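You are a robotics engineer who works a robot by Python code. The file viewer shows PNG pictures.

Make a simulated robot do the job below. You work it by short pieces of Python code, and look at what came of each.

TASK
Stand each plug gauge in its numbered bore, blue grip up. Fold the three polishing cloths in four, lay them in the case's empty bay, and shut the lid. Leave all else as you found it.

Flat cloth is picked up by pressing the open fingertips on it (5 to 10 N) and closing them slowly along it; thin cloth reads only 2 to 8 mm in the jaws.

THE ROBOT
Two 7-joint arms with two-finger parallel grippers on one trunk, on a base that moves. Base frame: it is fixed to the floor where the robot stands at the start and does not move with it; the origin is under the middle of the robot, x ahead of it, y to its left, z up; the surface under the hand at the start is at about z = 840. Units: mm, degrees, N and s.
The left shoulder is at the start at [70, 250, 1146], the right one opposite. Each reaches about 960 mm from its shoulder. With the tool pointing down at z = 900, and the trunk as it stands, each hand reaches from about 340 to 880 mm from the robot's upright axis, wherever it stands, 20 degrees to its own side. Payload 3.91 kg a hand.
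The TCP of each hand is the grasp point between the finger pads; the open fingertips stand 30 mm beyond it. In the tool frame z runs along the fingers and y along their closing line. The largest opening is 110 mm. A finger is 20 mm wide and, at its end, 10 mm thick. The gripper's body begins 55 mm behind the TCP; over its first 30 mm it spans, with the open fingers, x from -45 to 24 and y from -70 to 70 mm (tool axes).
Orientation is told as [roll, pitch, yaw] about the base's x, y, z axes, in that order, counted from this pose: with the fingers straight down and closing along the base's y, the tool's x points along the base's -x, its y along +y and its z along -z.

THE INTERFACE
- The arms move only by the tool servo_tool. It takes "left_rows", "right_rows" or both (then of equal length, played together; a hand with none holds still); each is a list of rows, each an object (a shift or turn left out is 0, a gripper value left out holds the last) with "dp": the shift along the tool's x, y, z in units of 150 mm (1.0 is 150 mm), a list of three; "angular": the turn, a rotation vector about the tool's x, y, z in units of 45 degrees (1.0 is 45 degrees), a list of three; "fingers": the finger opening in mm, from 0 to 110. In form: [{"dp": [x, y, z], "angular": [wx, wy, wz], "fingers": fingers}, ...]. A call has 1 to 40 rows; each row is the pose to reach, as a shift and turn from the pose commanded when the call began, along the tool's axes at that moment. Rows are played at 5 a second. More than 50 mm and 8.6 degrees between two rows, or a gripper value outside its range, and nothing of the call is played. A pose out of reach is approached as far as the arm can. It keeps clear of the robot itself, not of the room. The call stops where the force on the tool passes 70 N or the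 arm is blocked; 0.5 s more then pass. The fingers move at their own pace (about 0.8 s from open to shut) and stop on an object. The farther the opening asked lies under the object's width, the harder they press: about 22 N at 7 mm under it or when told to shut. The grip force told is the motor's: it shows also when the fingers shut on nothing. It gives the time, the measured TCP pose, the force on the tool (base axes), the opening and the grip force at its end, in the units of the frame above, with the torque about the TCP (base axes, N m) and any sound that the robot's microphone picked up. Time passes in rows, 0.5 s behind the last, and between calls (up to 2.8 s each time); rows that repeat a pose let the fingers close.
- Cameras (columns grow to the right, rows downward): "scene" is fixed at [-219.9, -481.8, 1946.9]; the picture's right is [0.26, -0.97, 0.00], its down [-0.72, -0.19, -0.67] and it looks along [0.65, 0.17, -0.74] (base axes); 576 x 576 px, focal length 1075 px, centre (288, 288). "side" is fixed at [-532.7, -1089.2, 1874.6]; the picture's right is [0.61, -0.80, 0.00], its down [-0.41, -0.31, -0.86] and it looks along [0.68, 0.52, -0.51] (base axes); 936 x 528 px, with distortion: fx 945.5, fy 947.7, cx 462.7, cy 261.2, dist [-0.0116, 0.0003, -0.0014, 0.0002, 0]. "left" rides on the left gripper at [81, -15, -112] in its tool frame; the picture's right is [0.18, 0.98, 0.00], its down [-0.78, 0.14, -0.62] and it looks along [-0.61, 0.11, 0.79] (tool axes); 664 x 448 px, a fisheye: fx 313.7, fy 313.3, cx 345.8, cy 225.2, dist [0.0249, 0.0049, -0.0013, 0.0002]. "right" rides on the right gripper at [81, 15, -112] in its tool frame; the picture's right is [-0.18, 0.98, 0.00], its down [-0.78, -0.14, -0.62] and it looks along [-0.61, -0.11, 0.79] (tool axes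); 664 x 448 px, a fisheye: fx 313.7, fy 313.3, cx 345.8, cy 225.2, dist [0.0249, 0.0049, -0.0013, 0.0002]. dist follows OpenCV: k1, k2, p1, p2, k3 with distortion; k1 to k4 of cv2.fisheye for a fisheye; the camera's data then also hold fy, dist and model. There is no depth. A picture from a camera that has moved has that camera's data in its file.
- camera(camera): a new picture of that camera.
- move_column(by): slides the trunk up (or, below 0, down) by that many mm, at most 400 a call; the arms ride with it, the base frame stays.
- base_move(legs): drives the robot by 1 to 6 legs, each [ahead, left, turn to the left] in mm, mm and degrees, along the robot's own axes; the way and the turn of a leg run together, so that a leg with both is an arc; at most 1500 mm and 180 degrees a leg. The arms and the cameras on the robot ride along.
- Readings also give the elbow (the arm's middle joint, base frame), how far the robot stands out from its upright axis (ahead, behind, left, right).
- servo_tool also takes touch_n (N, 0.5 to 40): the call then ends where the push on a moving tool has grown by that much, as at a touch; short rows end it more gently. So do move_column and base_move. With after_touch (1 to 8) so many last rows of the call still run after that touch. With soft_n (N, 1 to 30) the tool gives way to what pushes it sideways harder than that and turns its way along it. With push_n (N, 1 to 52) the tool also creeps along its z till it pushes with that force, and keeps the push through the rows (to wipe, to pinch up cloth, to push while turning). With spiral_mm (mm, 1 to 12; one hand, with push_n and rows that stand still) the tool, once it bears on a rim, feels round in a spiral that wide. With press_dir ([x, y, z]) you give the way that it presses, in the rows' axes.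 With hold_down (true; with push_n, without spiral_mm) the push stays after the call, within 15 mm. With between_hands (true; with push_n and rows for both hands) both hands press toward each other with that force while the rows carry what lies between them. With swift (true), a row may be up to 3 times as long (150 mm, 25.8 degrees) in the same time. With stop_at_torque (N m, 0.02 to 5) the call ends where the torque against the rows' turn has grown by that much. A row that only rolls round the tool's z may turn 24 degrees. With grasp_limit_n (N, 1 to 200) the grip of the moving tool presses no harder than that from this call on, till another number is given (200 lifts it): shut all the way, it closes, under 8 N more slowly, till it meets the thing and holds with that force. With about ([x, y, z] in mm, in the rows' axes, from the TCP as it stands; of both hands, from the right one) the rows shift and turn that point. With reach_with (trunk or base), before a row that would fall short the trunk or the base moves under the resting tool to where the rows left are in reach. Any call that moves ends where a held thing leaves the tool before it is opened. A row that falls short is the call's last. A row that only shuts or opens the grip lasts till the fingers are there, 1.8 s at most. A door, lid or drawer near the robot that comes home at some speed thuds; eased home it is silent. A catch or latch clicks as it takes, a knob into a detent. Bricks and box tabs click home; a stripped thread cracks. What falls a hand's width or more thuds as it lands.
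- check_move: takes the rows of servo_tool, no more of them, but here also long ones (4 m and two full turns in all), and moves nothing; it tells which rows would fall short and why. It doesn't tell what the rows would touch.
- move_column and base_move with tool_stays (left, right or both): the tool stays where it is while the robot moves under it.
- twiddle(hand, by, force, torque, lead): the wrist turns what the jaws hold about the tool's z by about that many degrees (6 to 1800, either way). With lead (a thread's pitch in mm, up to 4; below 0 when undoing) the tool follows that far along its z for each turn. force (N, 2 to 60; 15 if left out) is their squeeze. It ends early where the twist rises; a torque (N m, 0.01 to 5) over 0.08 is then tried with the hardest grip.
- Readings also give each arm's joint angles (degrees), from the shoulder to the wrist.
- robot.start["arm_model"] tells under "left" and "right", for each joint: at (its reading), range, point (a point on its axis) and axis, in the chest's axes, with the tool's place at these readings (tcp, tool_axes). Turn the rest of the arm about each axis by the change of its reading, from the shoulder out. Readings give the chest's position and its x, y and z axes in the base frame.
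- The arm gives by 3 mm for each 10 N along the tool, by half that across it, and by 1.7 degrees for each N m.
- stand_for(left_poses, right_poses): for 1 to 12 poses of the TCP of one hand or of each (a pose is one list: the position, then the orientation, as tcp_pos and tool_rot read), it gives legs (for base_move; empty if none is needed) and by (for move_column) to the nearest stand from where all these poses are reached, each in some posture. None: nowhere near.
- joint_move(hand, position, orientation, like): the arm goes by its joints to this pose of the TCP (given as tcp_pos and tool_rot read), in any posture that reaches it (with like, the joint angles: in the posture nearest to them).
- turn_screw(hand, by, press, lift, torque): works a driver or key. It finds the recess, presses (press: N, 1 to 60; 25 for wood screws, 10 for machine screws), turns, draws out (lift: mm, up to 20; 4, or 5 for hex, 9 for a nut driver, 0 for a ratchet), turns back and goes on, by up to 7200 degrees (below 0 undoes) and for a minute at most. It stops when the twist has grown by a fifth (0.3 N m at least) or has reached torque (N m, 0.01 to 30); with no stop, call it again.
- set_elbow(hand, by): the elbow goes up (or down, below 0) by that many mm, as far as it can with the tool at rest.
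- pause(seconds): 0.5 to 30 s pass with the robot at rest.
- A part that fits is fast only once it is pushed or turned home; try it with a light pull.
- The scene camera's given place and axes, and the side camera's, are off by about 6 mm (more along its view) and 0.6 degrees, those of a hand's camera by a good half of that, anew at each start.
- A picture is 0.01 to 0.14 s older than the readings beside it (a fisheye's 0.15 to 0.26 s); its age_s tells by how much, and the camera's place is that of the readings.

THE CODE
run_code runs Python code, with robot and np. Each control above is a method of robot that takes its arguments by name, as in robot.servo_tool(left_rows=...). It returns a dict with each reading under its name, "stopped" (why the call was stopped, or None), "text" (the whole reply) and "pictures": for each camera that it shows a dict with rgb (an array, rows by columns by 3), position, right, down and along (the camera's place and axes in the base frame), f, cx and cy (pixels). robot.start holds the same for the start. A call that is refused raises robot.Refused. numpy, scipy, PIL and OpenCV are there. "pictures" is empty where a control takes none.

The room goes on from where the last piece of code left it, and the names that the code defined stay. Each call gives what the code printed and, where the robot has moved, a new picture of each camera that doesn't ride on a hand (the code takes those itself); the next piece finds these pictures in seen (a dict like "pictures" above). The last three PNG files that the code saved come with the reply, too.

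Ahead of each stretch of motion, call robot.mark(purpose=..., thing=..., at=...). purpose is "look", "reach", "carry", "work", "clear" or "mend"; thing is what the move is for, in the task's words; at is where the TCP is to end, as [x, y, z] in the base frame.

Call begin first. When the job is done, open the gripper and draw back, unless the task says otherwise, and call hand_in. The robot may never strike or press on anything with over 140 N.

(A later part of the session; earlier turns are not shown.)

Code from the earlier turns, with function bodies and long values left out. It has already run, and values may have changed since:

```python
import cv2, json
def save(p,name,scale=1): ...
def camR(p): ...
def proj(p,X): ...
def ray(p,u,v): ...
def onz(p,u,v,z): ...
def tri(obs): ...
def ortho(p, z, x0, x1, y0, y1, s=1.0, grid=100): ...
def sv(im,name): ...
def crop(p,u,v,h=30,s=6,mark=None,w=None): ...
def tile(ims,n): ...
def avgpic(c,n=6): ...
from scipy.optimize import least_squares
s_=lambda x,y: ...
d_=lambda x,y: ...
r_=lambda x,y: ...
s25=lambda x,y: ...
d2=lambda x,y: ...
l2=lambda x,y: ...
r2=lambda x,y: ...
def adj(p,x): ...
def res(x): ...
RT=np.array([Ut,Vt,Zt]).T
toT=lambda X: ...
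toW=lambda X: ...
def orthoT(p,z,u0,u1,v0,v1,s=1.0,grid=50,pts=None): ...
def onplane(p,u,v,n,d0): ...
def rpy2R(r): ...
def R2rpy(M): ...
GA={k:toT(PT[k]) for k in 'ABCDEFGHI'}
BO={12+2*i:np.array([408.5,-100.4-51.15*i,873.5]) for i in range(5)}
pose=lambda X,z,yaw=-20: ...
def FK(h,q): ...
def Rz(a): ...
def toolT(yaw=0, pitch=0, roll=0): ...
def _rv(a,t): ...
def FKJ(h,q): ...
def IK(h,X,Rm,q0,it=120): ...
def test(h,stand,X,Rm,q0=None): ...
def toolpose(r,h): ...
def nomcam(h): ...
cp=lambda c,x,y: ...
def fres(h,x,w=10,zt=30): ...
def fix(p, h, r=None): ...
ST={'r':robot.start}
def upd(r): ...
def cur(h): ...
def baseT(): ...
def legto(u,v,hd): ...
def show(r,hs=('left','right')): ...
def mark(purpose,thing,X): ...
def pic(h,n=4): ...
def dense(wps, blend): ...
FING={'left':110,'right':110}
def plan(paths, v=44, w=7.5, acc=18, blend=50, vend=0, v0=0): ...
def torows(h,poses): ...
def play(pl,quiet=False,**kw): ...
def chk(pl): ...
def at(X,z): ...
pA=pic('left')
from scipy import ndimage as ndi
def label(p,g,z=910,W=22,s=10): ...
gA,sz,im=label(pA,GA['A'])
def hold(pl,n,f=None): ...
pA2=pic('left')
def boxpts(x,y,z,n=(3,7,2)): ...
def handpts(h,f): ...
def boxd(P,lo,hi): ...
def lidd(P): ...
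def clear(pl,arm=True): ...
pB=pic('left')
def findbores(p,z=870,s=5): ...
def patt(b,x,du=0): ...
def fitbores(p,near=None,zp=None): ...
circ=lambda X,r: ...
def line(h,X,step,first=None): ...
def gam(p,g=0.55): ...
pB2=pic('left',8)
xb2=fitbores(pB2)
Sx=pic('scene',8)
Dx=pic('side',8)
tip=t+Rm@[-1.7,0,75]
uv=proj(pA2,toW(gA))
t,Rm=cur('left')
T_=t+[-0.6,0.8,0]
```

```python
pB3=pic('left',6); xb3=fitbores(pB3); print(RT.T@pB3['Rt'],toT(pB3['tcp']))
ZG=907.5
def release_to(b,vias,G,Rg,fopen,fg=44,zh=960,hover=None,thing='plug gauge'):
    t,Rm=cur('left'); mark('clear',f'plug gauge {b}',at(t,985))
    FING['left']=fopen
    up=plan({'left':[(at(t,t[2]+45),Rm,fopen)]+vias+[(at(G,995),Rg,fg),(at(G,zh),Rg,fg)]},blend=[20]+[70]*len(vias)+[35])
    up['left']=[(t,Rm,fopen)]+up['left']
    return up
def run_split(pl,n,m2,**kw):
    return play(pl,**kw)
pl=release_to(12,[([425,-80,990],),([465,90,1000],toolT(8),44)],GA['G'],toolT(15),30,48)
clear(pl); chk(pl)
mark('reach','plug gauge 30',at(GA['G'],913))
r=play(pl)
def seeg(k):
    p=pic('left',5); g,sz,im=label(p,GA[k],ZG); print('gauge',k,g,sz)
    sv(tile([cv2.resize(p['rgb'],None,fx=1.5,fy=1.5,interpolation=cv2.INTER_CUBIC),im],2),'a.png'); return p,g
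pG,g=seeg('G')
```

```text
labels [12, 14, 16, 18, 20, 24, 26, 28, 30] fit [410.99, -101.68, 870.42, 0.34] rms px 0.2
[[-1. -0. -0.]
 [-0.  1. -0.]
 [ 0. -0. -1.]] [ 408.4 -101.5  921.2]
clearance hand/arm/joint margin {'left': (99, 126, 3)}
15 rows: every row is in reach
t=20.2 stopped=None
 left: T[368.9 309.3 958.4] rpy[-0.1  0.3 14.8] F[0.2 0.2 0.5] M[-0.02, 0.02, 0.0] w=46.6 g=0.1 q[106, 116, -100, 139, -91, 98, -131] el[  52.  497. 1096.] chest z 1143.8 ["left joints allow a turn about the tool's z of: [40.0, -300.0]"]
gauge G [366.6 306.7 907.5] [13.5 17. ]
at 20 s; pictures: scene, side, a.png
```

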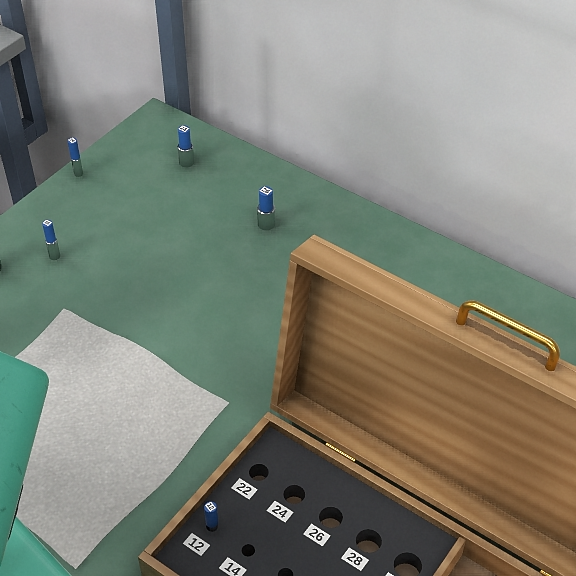

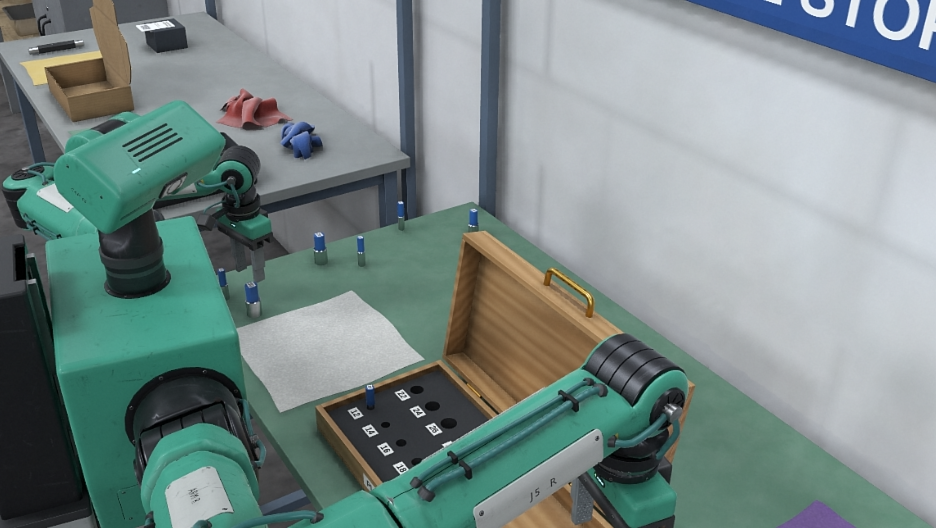

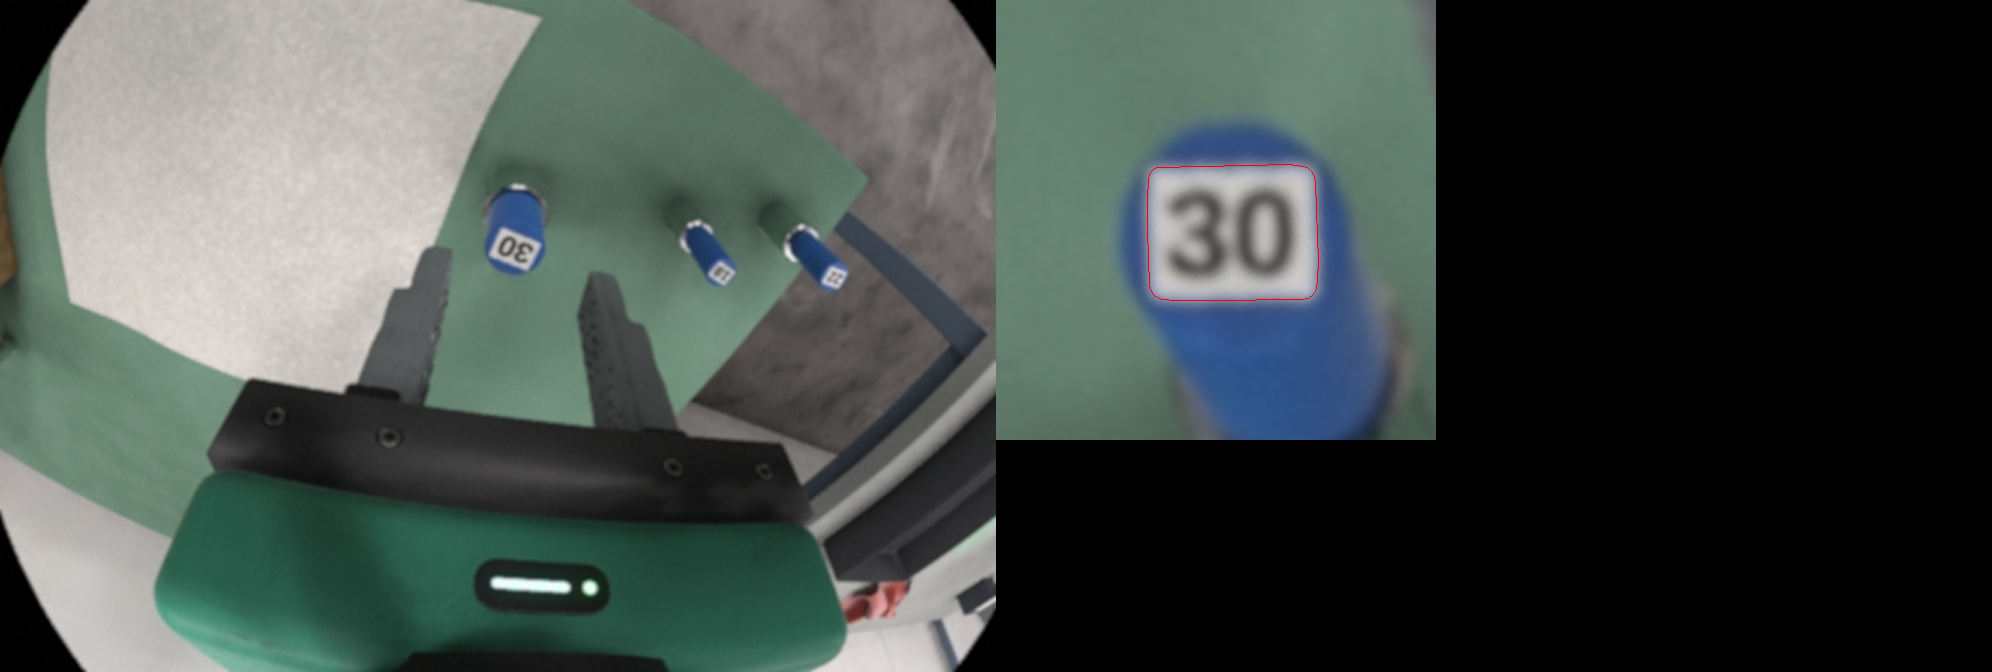

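```python
def reg(p1,p2,g,sz,s=10):
    a=max(sz)/2-0.9; b=min(sz)/2-0.5; W=14
    f=lambda p:orthoT(p,g[2],g[0]-W,g[0]+W,g[1]-W,g[1]+W,s,0)[...,0].astype(np.float32)
    i1,i2=f(p1),f(p2); i2=cv2.GaussianBlur(i2,(0,0),2.0)
    i1=np.log(i1+8); i2=np.log(i2+8)
    hp=lambda i:i-cv2.GaussianBlur(i,(0,0),15)
    i1,i2=hp(i1),hp(i2)
    c=W*s; T=i1[c-int(b*s):c+int(b*s),c-int(a*s):c+int(a*s)]
    m=cv2.matchTemplate(i2,T,cv2.TM_CCOEFF_NORMED); o=np.array([c-int(b*s),c-int(a*s)])
    w=m[o[0]-35:o[0]+36,o[1]-35:o[1]+36]; k=np.unravel_index(w.argmax(),w.shape)
    return np.array([g[0]-(k[0]-35)/s,g[1]-(k[1]-35)/s,g[2]]),float(w.max())
def inhand(p1,p2,g,sz):
    g2,sc=reg(p1,p2,g,sz); t,Rm=toT(p2['tcp']),RT.T@p2['Rt']; ex=Rm[:,0].copy(); ex[2]=0; ex/=np.linalg.norm(ex)
    c1,c2=toT(p1['position']),toT(p2['position']); s1=(g-c1)/(c1[2]-g[2]); s2=(g2-c2)/(c2[2]-g[2])
    dz=-(g2-g)@ex/((s2-s1)@ex)
    top=g2+s2*dz; print('ncc',round(sc,2),'shift',(Rm.T@(g2-g)).round(2).tolist(),'top lower by',round(dz,2),'top in tool',(Rm.T@(top-t)).round(2).tolist(),'at dz0',(Rm.T@(g2-t)).round(2).tolist())
    return g2,s2,dz,t,Rm
gA_,szA,_=label(pA,GA['A'],ZG); inhand(pA,pA2,gA_,szA)
def grab(p,g,k,Rg,fg,off=None):
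    _,sz,_=label(p,GA[k],ZG)
    X=at(g,ZG+6) if off is None else g+off
    pl=plan({'left':[(X,Rg,fg)]},v=30); hold(pl,1,0)
    r=play(pl,grasp_limit_n=25); p2=pic('left',8)
    ih=inhand(p,p2,g,sz); uv=proj(p2,toW(g))
    sv(tile([crop(gam(p2),uv[0].round(),uv[1].round()-35,65,5),orthoT(gam(p2),ZG,g[0]-20,g[0]+20,g[1]-20,g[1]+20,16,0,pts=[ih[0]])],2),'b.png')
    return p2,ih
pG2,ih=grab(pG,g,'G',toolT(15),40)
```

```text
ncc 0.85 shift [-0.02, -0.32, -0.0] top lower by -0.09 top in tool [-1.57, -0.21, 5.51] at dz0 [-1.64, -0.19, 5.6]
t=21.9 stopped=None
 left: T[367.3 306.4 914. ] rpy[-0.3 -0.2 14.9] F[-0.1  0.1  0.4] M[-0.02, 0.02, -0.01] w=23.4 g=22.0 q[102, 117, -107, 140, -98, 90, -131] el[  46.  497. 1104.] chest z 1143.8 ["left joints allow a turn about the tool's z of: [40.0, -300.0]"]
ncc 0.99 shift [-0.52, -1.17, 0.01] top lower by -2.35 top in tool [1.88, -0.89, 3.86] at dz0 [0.21, -0.61, 6.21]
at 22 s; pictures: scene, side, b.png
```

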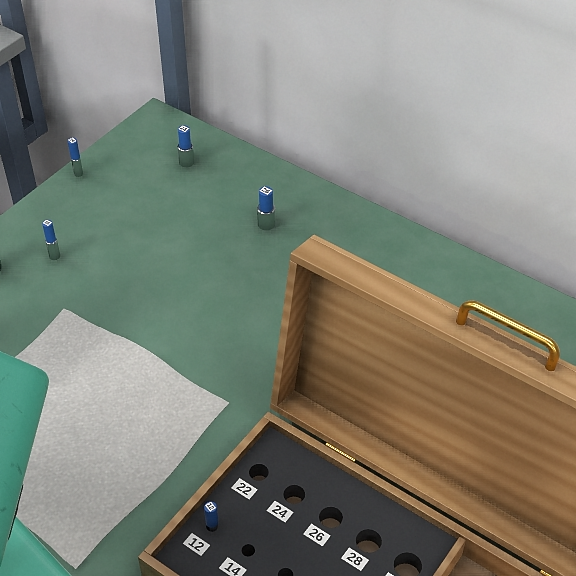

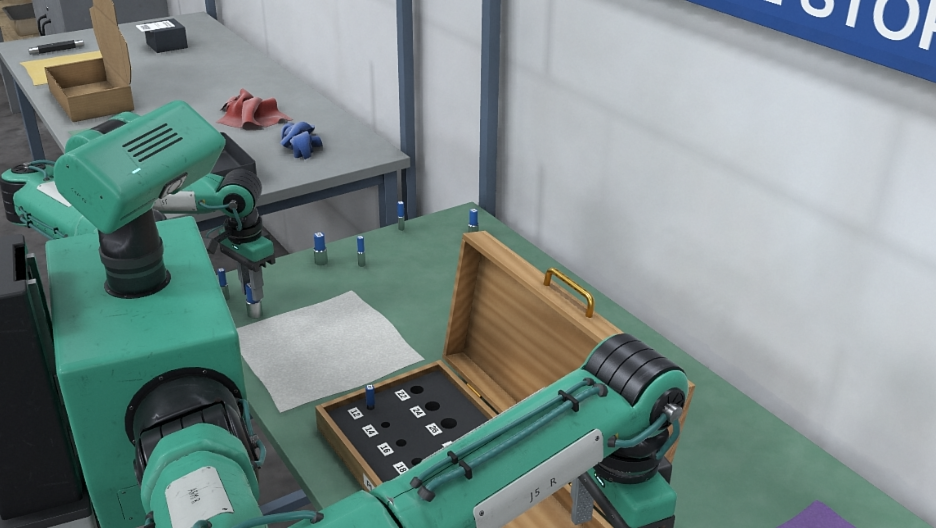

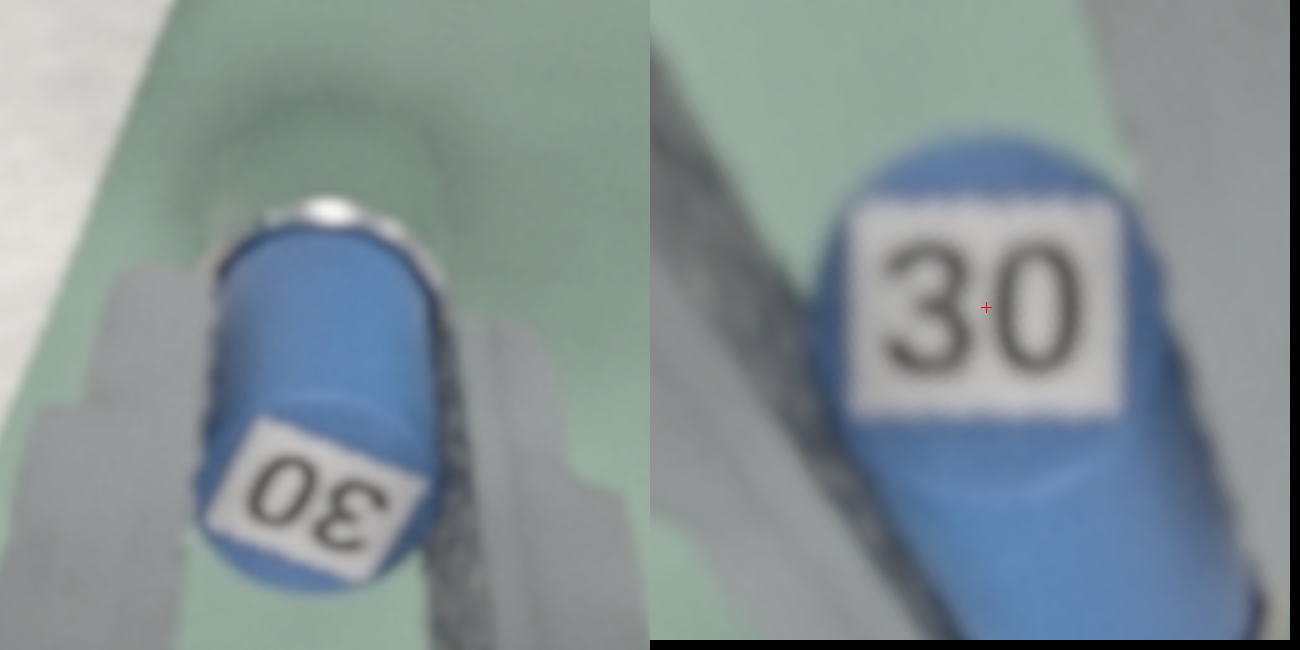

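```python
def toolcam(p):
    q=dict(p); Rm=p['Rt']; q['position']=Rm.T@(p['position']-p['tcp'])
    for k in ['right','down','along']: q[k]=Rm.T@p[k]
    return q
def orthoTool(p,z,W=22,s=16,ch=None,rings=(),stretch=True):
    q=toolcam(p); xs=-W+np.arange(2*W*s)/s; ys=W-np.arange(2*W*s)/s
    X,Y=np.meshgrid(xs,ys,indexing='ij'); uv=proj(q,np.stack([X,Y,np.full_like(X,z)],-1)).astype(np.float32)
    im=cv2.remap(p['rgb'].astype(np.float32),uv[...,0],uv[...,1],cv2.INTER_CUBIC)
    if stretch:
        g=im[W*s:,:,1]; lo,hi=np.percentile(g,2),np.percentile(g,96); im=(im-lo*0.8)/(hi-lo*0.8)*230
    im=np.ascontiguousarray(im.clip(0,255).astype(np.uint8))
    for x,y,r in rings:
        for a in np.arange(0,360,15): cv2.circle(im,(int(round((W-y-r*np.sin(np.radians(a)))*s)),int(round((x+r*np.cos(np.radians(a))+W)*s))),2,(255,0,0),-1)
    return im
sv(tile([orthoTool(pA2,75.5,rings=[(-2.4,-0.5,6)]),orthoTool(pG2,75.5,rings=[(0,-0.5,15)]),orthoTool(pB2,75.5,rings=[(-2.4,-0.5,6)]),orthoTool(pB,75.5,rings=[(-2.4,-0.5,6)])],2),'a.png')
```

```text
at 22 s; pictures: a.png
```

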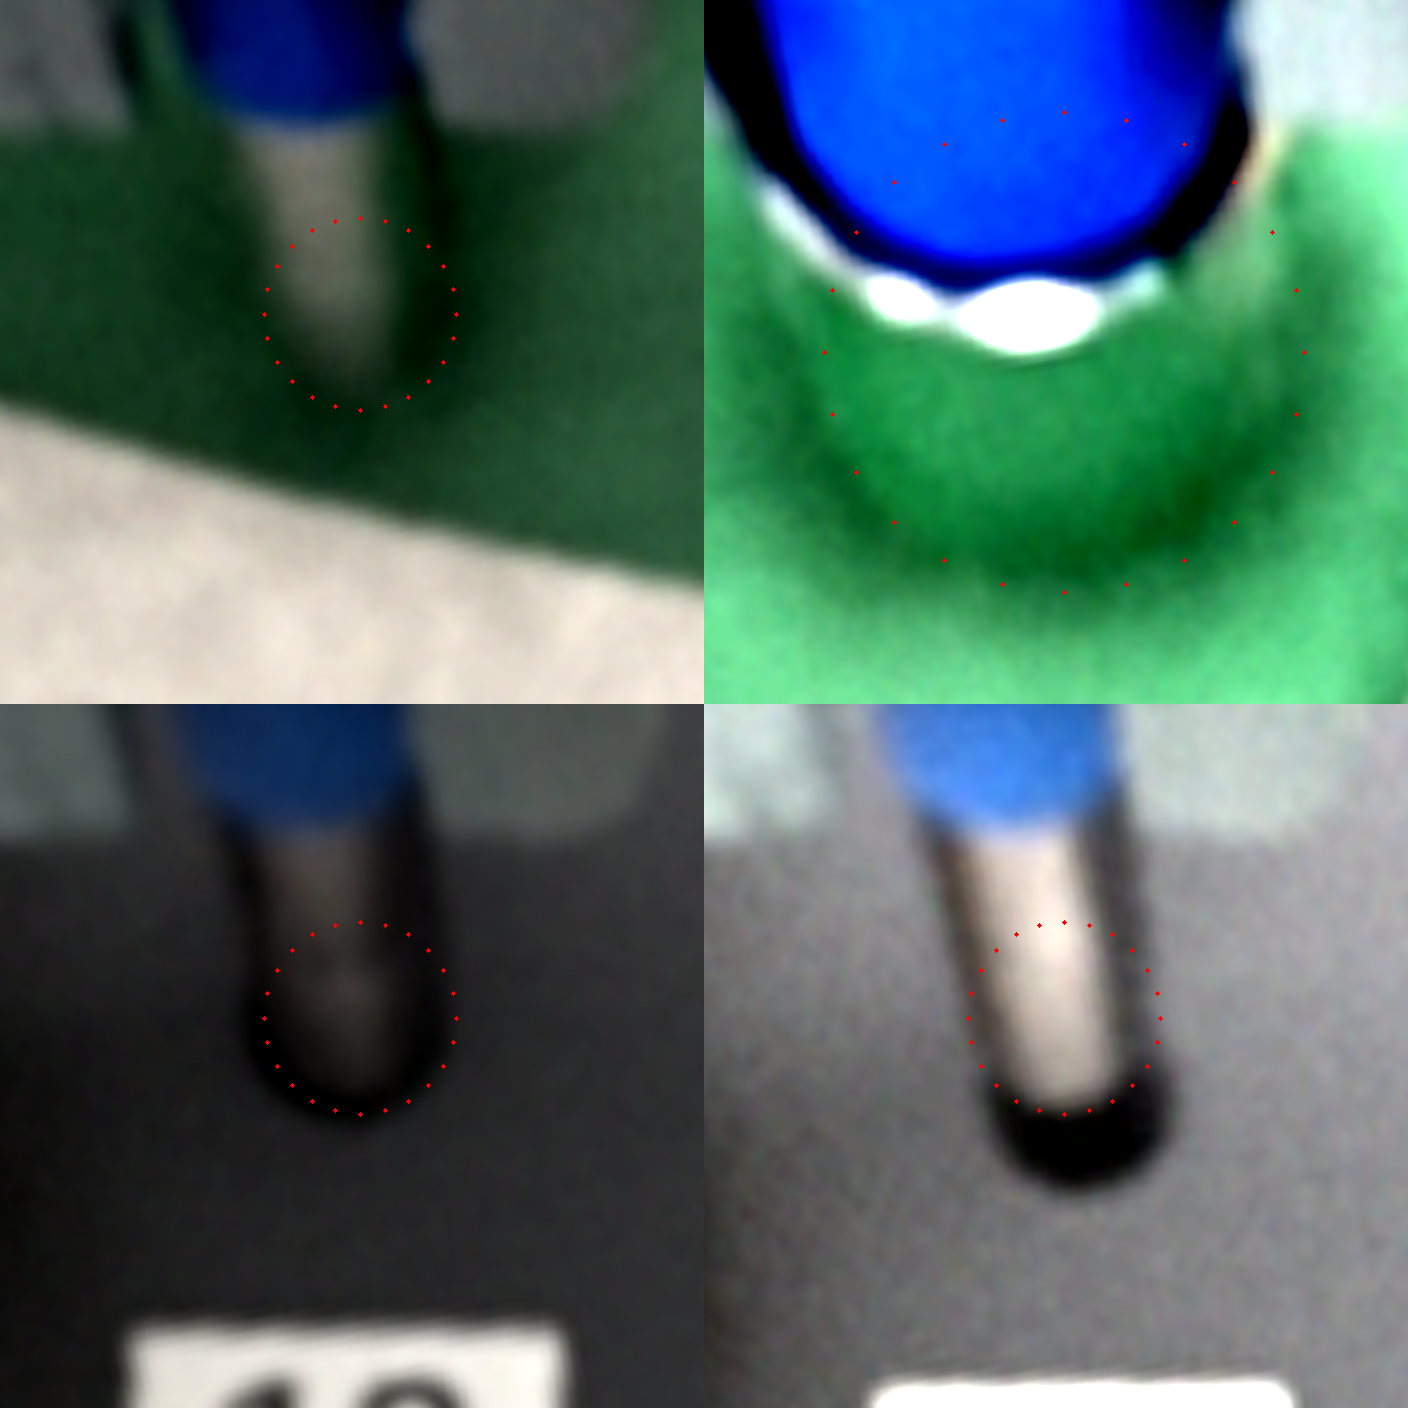

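```python
XB=np.array([411.05,-101.8,870.4,0.32])
def carry(b,vias,Rb=None,zc=1010,tipoff=(-0.8,-0.5,75.5),blend0=30):
    t,Rm=cur('left'); Rb=toolT(0) if Rb is None else Rb
    B=patt(b,XB); T=B-Rb@np.array(tipoff)
    pl=plan({'left':[(t+[0,0,72],)]+vias+[(T+[0,0,zc-946],Rb),(T+[0,0,10],)]},blend=[blend0]+[70]*len(vias)+[35])
    c=clear(pl); r=chk(pl)
    assert c['left'][0]>12 and c['left'][1]>10 and 'every row' in r['text']
    mark('carry',f'plug gauge {b}',T-[0,0,25]); play(pl)
    return seeb(b,tipoff)
def seeb(b,tipoff=(-0.8,-0.5,75.5)):
    p=pic('left',8); x=fitbores(p); t,Rm=toT(p['tcp']),RT.T@p['Rt']; print('bore',patt(b,x).round(2).tolist(),'in tool',(Rm.T@(patt(b,x)-t)).round(2).tolist())
    sv(tile([orthoTool(p,tipoff[2],W=22,s=18),orthoTool(p,tipoff[2],W=22,s=18,rings=[(tipoff[0],tipoff[1],b/2)])],2),'a.png')
    return p,x
pC,xb=carry(30,[([440,235,1005],),([470,60,1012],toolT(8)),([480,-160,1012],)],tipoff=(0,-0.5,75.5))
```

```text
clearance hand/arm/joint margin {'left': (44, 55, 4)}
20 rows: every row is in reach
t=27.0 stopped=None
 left: T[ 501.8 -304.7  952.7] rpy[ 0.2  0.1 -0. ] F[ 0.4 -0.1 -2. ] M[0.01, 0.04, 0.0] w=23.2 g=21.6 q[98, 6, -98, 96, -83, 82, -81] el[ 534.   63. 1196.] chest z 1146.5 ["left joints allow a turn about the tool's z of: [90.0, -280.0]"]
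Traceback (most recent call last):
  File "code24", line 10, in carry
    return seeb(b,tipoff)
  File "code24", line 12, in seeb
    p=pic('left',8); x=fitbores(p); t,Rm=toT(p['tcp']),RT.T@p['Rt']; print('bore',patt(b,x).round(2).tolist(),'in tool',(Rm.T@(patt(b,x)-t)).round(2).tolist())
                       ~~~~~~~~^^^
  File "code17", line 18, in fitbores
    ob=findbores(p)
  File "code17", line 9, in findbores
    m=w>(hi+lo)/2; lab,n=ndi.label(m); k=lab==(1+np.argmax(ndi.sum(m,lab,range(1,n+1))))
                                                 ~~~~~~~~~^^^^^^^^^^^^^^^^^^^^^^^^^^^^^
ValueError: attempt to get argmax of an empty sequence
at 27 s; pictures: scene, side
```

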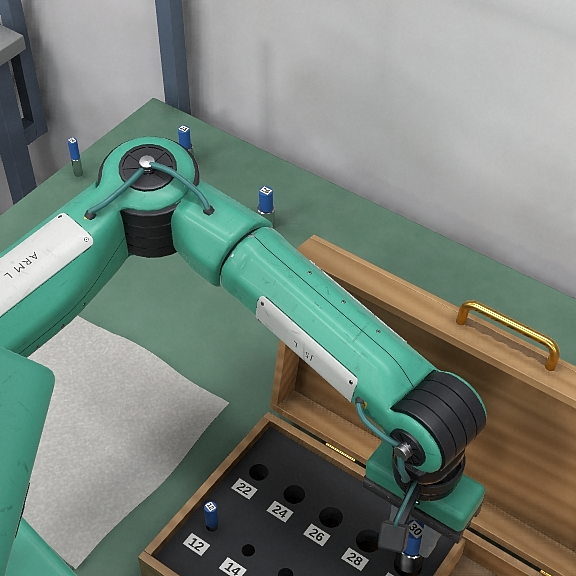

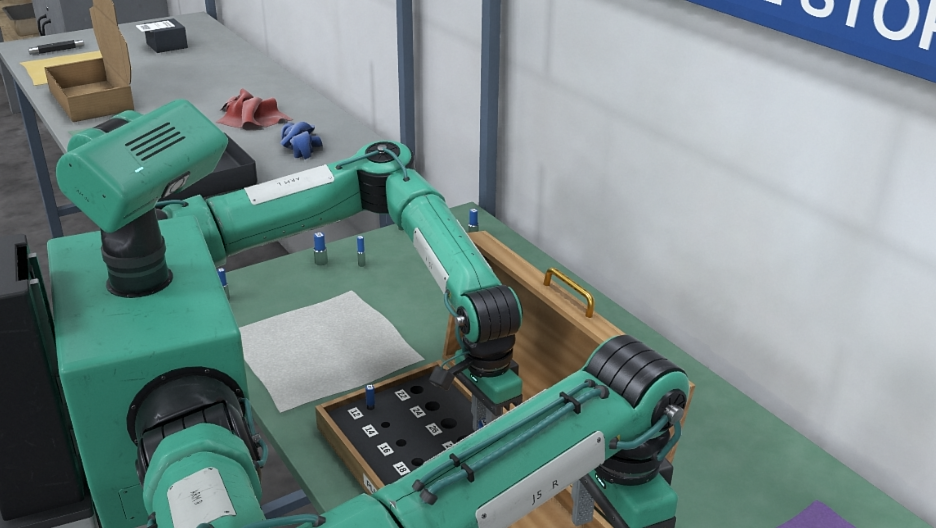

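```python
_fb=findbores
def findbores(p,z=870.4,s=5):
    u1,v1=540,-60
    im=orthoT(p,z,350,u1,-345,v1,s,0).astype(float); g=im.mean(2); out={}
    for b in BO:
        B=patt(b,XB); c=np.array([(u1-(B[0]-28))*s,(v1-B[1])*s]).astype(int); w=g[c[0]-14*s:c[0]+14*s,c[1]-20*s:c[1]+20*s]
        hi=np.percentile(w,90); lo=np.percentile(w,10)
        if hi<lo*1.8 or hi<40: continue
        m=w>(hi+lo)/2; lab,n=ndi.label(m); k=lab==(1+np.argmax(ndi.sum(m,lab,range(1,n+1))))
        hull=cv2.convexHull(np.argwhere(k)[:,::-1].astype(np.float32)); (cx,cy),sz,a=cv2.minAreaRect(hull); M=cv2.moments(hull)
        if abs(max(sz)/s-27.3)>1.8 or abs(min(sz)/s-17.5)>1.8 or M['m00']<0.92*sz[0]*sz[1]: continue
        cx,cy=M['m10']/M['m00'],M['m01']/M['m00']
        out[b]=proj(p,toW([u1-(c[0]-14*s+cy)/s,v1-(c[1]-20*s+cx)/s,z]))
    return out
pC,xb=seeb(30,(0,-0.5,75.5)); save(pC,'b.png',2); print(toT(pC['tcp']),R2rpy(RT.T@pC['Rt']))
```

```text
labels [12, 14, 16, 22, 24, 26, 28, 30] fit [411.05, -100.09, 872.32, 0.27] rms px 0.16
bore [499.73, -304.27, 872.32] in tool [1.69, 0.22, 80.22]
[ 501.6 -304.8  952.5] [ 0.2  0.1 -0. ]
at 27 s; pictures: a.png, b.png
```

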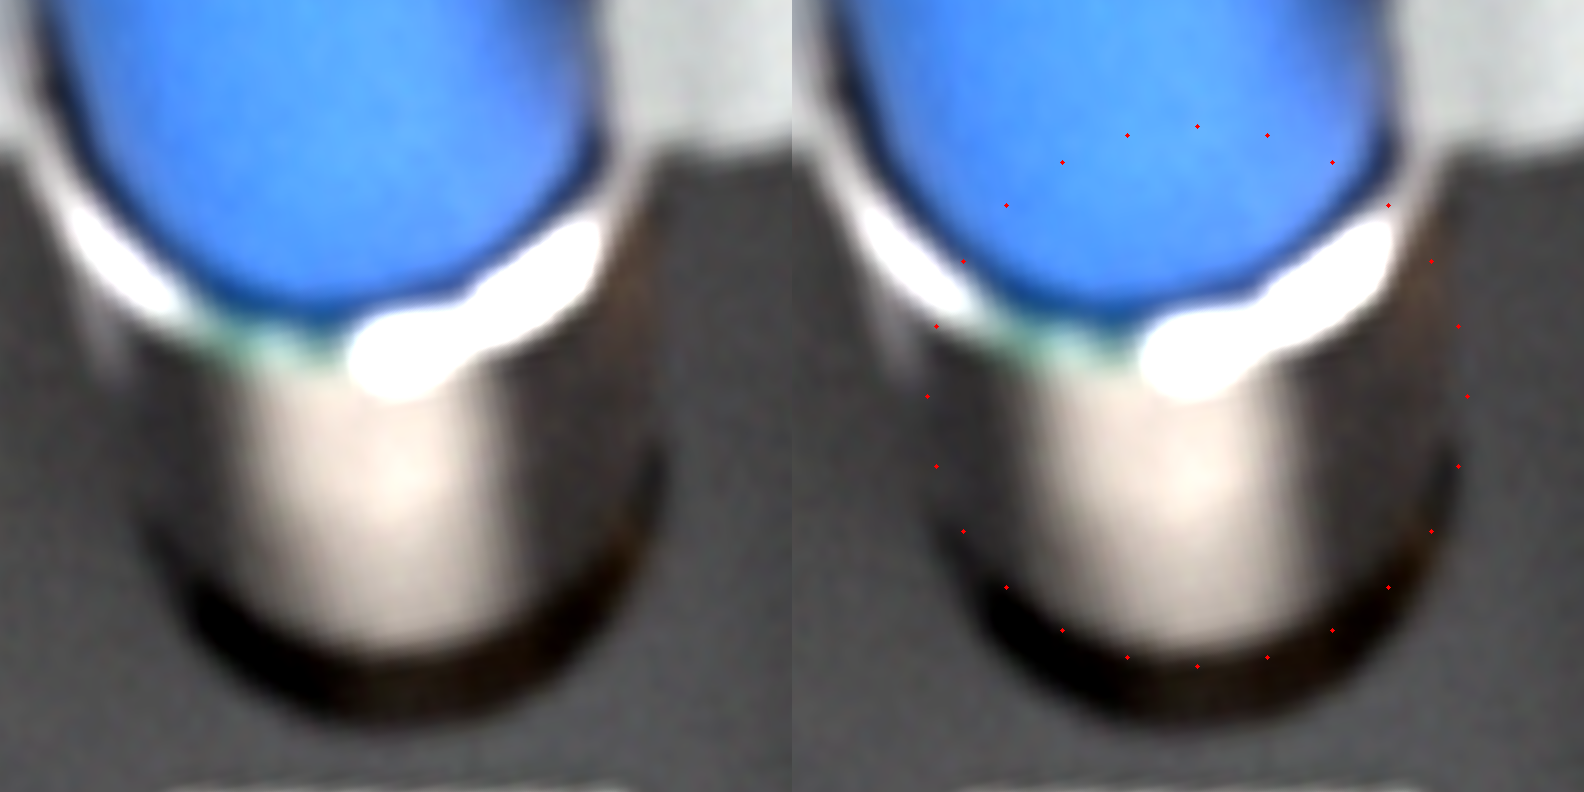

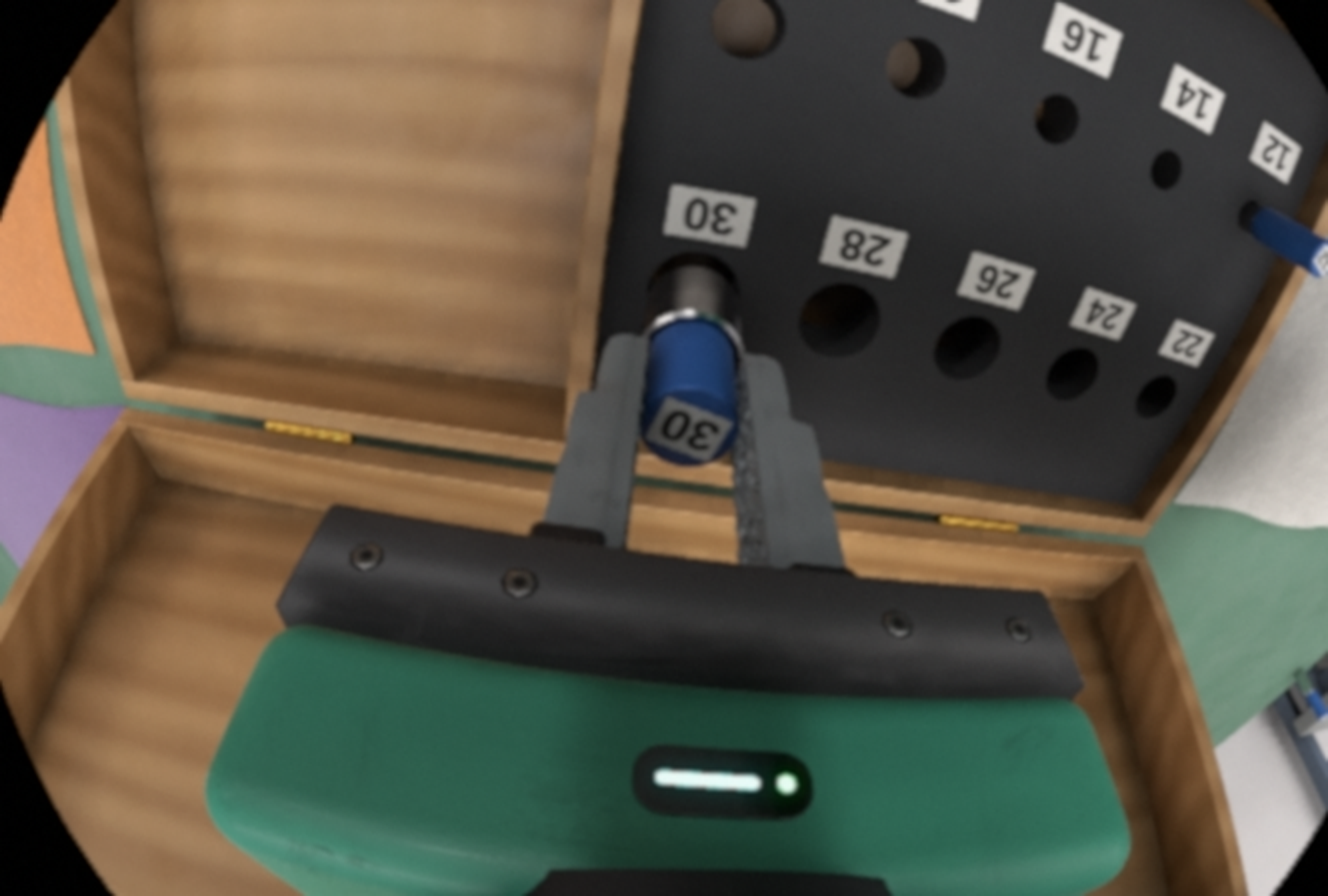

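```python
def tipfit(p,b,x0,z=75.5,Rrel=np.eye(3)):
    q=toolcam(p); g=cv2.GaussianBlur(p['rgb'].astype(np.float32).mean(2),(0,0),0.5); c=np.array(x0[:2],float); r0=b/2
    for it in range(2):
        A=[];B=[];Wt=[]
        for a in np.radians(np.arange(-56,57,4)):
            rr=np.arange(-2.2,2.21,0.05); d=np.array([np.cos(a),np.sin(a)])
            X=np.c_[c+np.outer(r0+rr,d),np.full(len(rr),z)]@Rrel.T; uv=proj(q,X)
            pr=ndi.map_coordinates(g,[uv[:,1],uv[:,0]],order=3); gr=-np.gradient(pr); k=gr.argmax()
            if 3<k<len(rr)-4:
                w=np.clip(gr-0.6*gr[k],0,None); A.append(d); B.append((w@rr)/w.sum()); Wt.append(gr[k])
        A,B,Wt=np.array(A),np.array(B),np.sqrt(np.array(Wt)/max(Wt))
        s=least_squares(lambda d:np.r_[Wt*(A@d-B)/0.15,(c[1]+d[1]+0.2)/0.4],[0,0],loss='soft_l1'); c=c+s.x
    return c.round(2),len(B)
print(tipfit(pB,12,(-2.4,-0.5)),tipfit(pC,30,(-0.4,-0.1)))
def insert(p,x,b,tip,tn=8):
    t,Rm=toT(p['tcp']),RT.T@p['Rt']; B=patt(b,x); tipw=t+Rm@np.array(tip); d=B-tipw; print('shift',d.round(2).tolist())
    tc,_=cur('left'); T=tc+[d[0],d[1],0]; gap=-d[2]
    r=play(line('left',T-[0,0,gap+30],5,first=T-[0,0,max(0,gap-5)]),touch_n=tn)
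    print('depth',round(tc[2]-gap-cur('left')[0][2],1)); return r
r=insert(pC,xb,30,(-0.4,-0.1,75.5))
```

```text
(array([-3. ,  0.1]), 24) (array([-1.1,  0.3]), 29)
shift [-2.1, 0.34, -4.72]
t=29.4 stopped=stopped in row 8 (left hand): the force on the tool changed by as much as was asked; the commanded pose now lies on the row's line, as far along as the tool got
 left: T[ 499.1 -304.9  922.8] rpy[ 0.1  0.2 -0. ] F[-1.8 -1.1  0.6] M[-0.14, 0.14, 0.0] w=23.2 g=22.2 q[95, 6, -100, 96, -86, 80, -81] el[ 535.   61. 1179.] chest z 1146.5 ["left joints allow a turn about the tool's z of: [90.0, -280.0]", "stopped in row 8 (left hand): the force on the tool changed by as much as was asked; the commanded pose now lies on the row's line, as far along as the tool got"]
depth 25.2
at 29 s; pictures: scene, side
```

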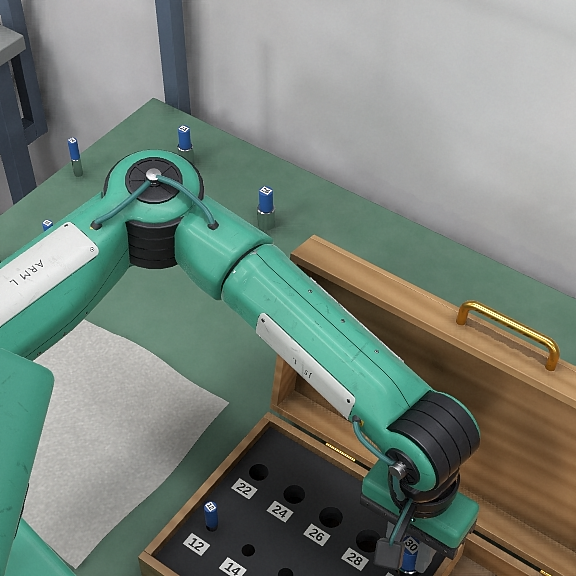

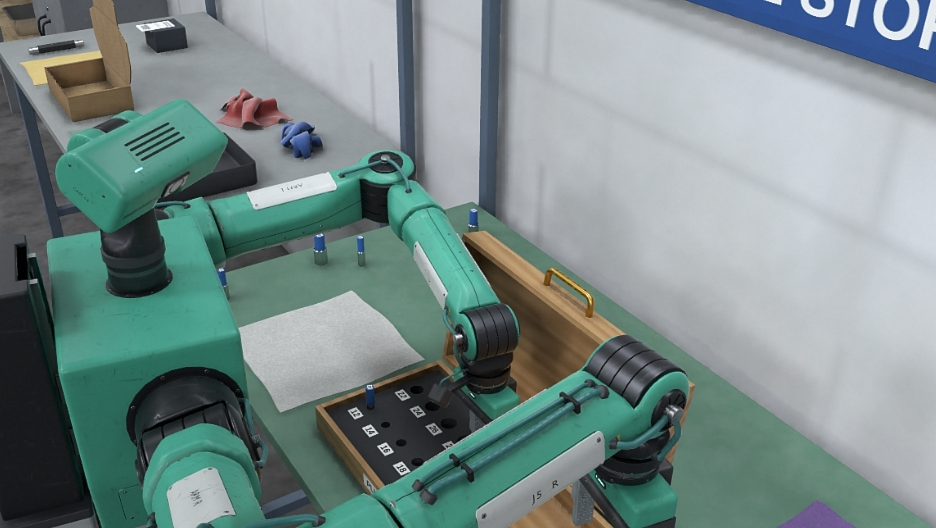

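```python
def seated(b):
    p=pic('left',5); x=fitbores(p); t,Rm=toT(p['tcp']),RT.T@p['Rt']; print('seated: bore in tool',(Rm.T@(patt(b,x)-t)).round(2).tolist()); return p
def nextg(b,vias,k,Rg,name,fg=42,zh=960,Gpos=None):
    t,Rm=cur('left'); fo=ST['r']['left_width']+14
    G=at(GA[k],zh) if Gpos is None else Gpos
    FING['left']=fo
    pl=plan({'left':[(at(t,t[2]+55),Rm,fo)]+vias+[(G+[0,0,35],Rg,fg),(G,Rg,fg)]},blend=[22]+[70]*len(vias)+[35])
    c=clear(pl); r=chk(pl); assert c['left'][0]>12 and c['left'][1]>10 and 'every row' in r['text']
    mark('clear',f'plug gauge {b}',t); play({'left':[(t,Rm,fo)]},quiet=True)
    mark('reach',name,G-[0,0,zh-913]); play(pl)
    return seeg(k)
seated(30)
for k in 'HI':
    GA[k]=label(pG,GA[k]+[0,2,0],ZG)[0]; print(k,GA[k])
pH,g=nextg(30,[([485,-220,992],),([470,70,995],toolT(8),42),([435,260,995],)],'H',toolT(15),'plug gauge 18')
```

```text
labels [14, 16, 22, 24, 26, 28, 30] fit [410.67, -101.09, 871.87, 0.25] rms px 0.14
seated: bore in tool [-0.71, -0.57, 50.75]
H [337.9 388.4 907.5]
I [312.  441.5 907.5]
clearance hand/arm/joint margin {'left': (41, 41, 7)}
21 rows: every row is in reach
t=35.4 stopped=None
 left: T[337.4 387.2 961. ] rpy[ 0.3  0.1 14.8] F[-0.   0.1  0.4] M[-0.02, 0.0, -0.01] w=40.3 g=0.1 q[94, 126, -90, 134, -90, 94, -148] el[ -22.  475. 1129.] chest z 1142.8 ["left joints allow a turn about the tool's z of: [20.0, -320.0]"]
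gauge H [337.9 390.7 907.5] [10.9  8.6]
at 35 s; pictures: scene, side, a.png
```

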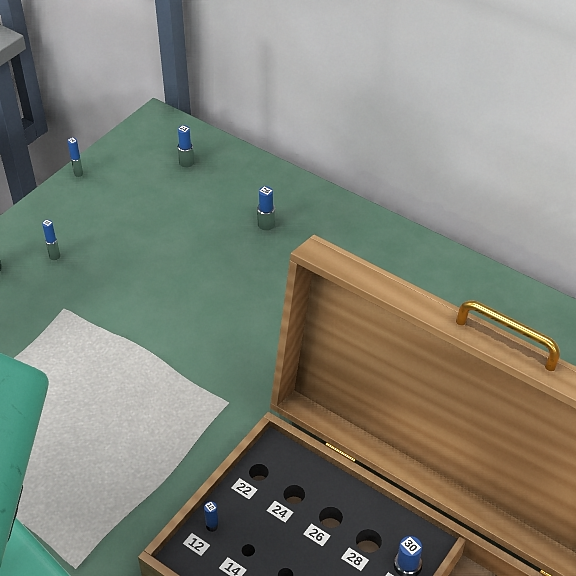

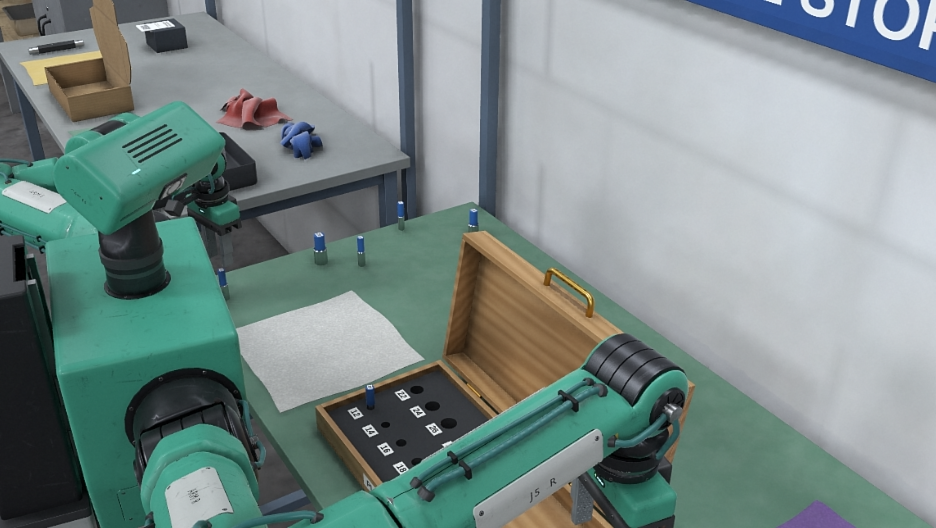

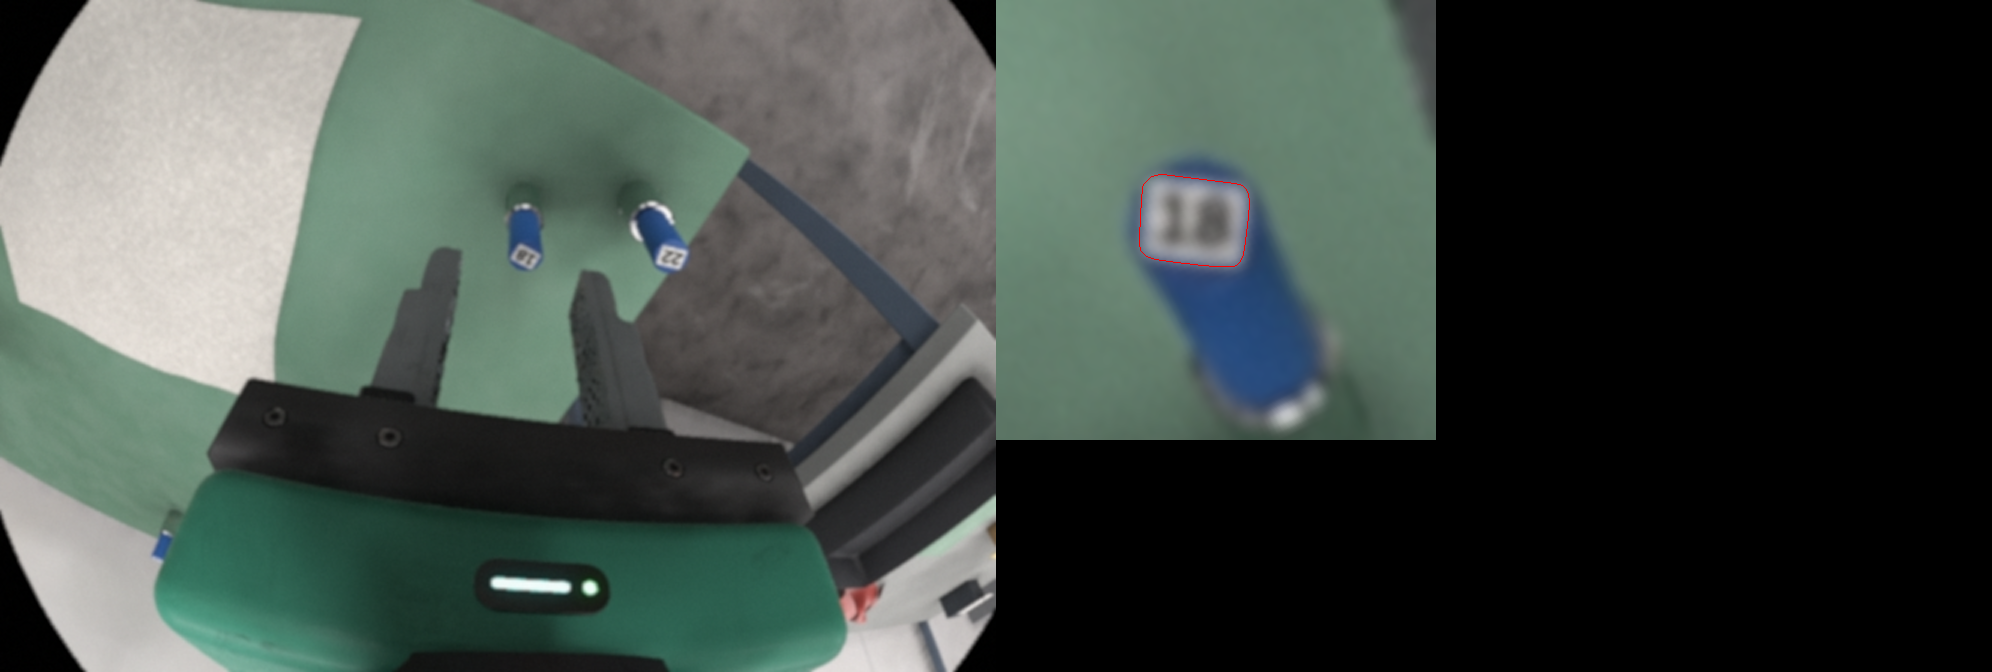

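```python
def tipest(p,b,ih):
    g2,s2,dz,t,Rm=ih; a=Rm.T@(g2-t); xl=a[0]+0.71*(a[2]-5.6)
    c,n=tipfit(p,b,(xl-1.5,0.1)); st=(84-b/2)/188
    d=((xl-c[0])-1.55)/(0.71-st); d=0.6*np.clip(d,-3,3)
    tip=(c[0]+0.45-st*d,0.5*c[1]-0.4,75.5+d); print('label x',round(xl,2),'tipfit',c.tolist(),n,'deeper',round(d,2),'tip',np.round(tip,2).tolist())
    assert n>=14 and abs(xl-c[0]-1.5)<1.6
    return tip
pH2,ih=grab(pH,g,'H',toolT(15),34)
assert 10<ST['r']['left_width']<16
pC,xb=carry(18,[([435,260,1005],),([468,60,1012],toolT(8)),([425,-150,1012],)])
tip=tipest(pC,18,ih); r=insert(pC,xb,18,tip)
```

```text
t=37.3 stopped=None
 left: T[337.7 390.5 913.9] rpy[ 0.1 -0.3 15.3] F[-0.5 -0.1  0.6] M[-0.03, -0.0, -0.01] w=13.0 g=22.1 q[94, 127, -100, 133, -97, 86, -148] el[ -25.  474. 1128.] chest z 1147.1 ["left joints allow a turn about the tool's z of: [20.0, -320.0]"]
ncc 0.9 shift [-0.18, -0.46, -0.0] top lower by -0.89 top in tool [0.23, -0.5, 5.39] at dz0 [-0.41, -0.39, 6.28]
clearance hand/arm/joint margin {'left': (88, 88, 7)}
21 rows: every row is in reach
t=42.7 stopped=None
 left: T[ 411.1 -254.   959.1] rpy[-0.1  0.2  0.1] F[ 0.1 -0.1 -0.6] M[0.0, 0.02, -0.01] w=13.0 g=22.5 q[93, 11, -92, 115, -88, 88, -66] el[ 539.   96. 1164.] chest z 1146.2 ["left joints allow a turn about the tool's z of: [100.0, -240.0]"]
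labels [12, 14, 16, 18, 20, 22, 24, 30] fit [411.25, -99.65, 871.92, 0.16] rms px 0.18
bore [411.69, -253.1, 871.92] in tool [-1.11, 1.13, 86.9]
label x 0.07 tipfit [-1.38, -0.13] 23 deeper -0.19 tip [-0.85, -0.46, 75.31]
shift [0.22, 1.58, -11.59]
t=44.1 stopped=stopped in row 4 (left hand): the force on the tool changed by as much as was asked; the commanded pose now lies on the row's line, as far along as the tool got
 left: T[ 410.6 -253.5  946.1] rpy[-0.2  0.4  0.1] F[-2.2 -1.1 -1.5] M[-0.12, 0.16, -0.01] w=13.0 g=21.7 q[91, 11, -93, 115, -90, 87, -66] el[ 538.   97. 1155.] chest z 1146.2 ["left joints allow a turn about the tool's z of: [100.0, -240.0]", "stopped in row 4 (left hand): the force on the tool changed by as much as was asked; the commanded pose now lies on the row's line, as far along as the tool got"]
depth 1.4
at 44 s; pictures: scene, side, b.png, a.png
```

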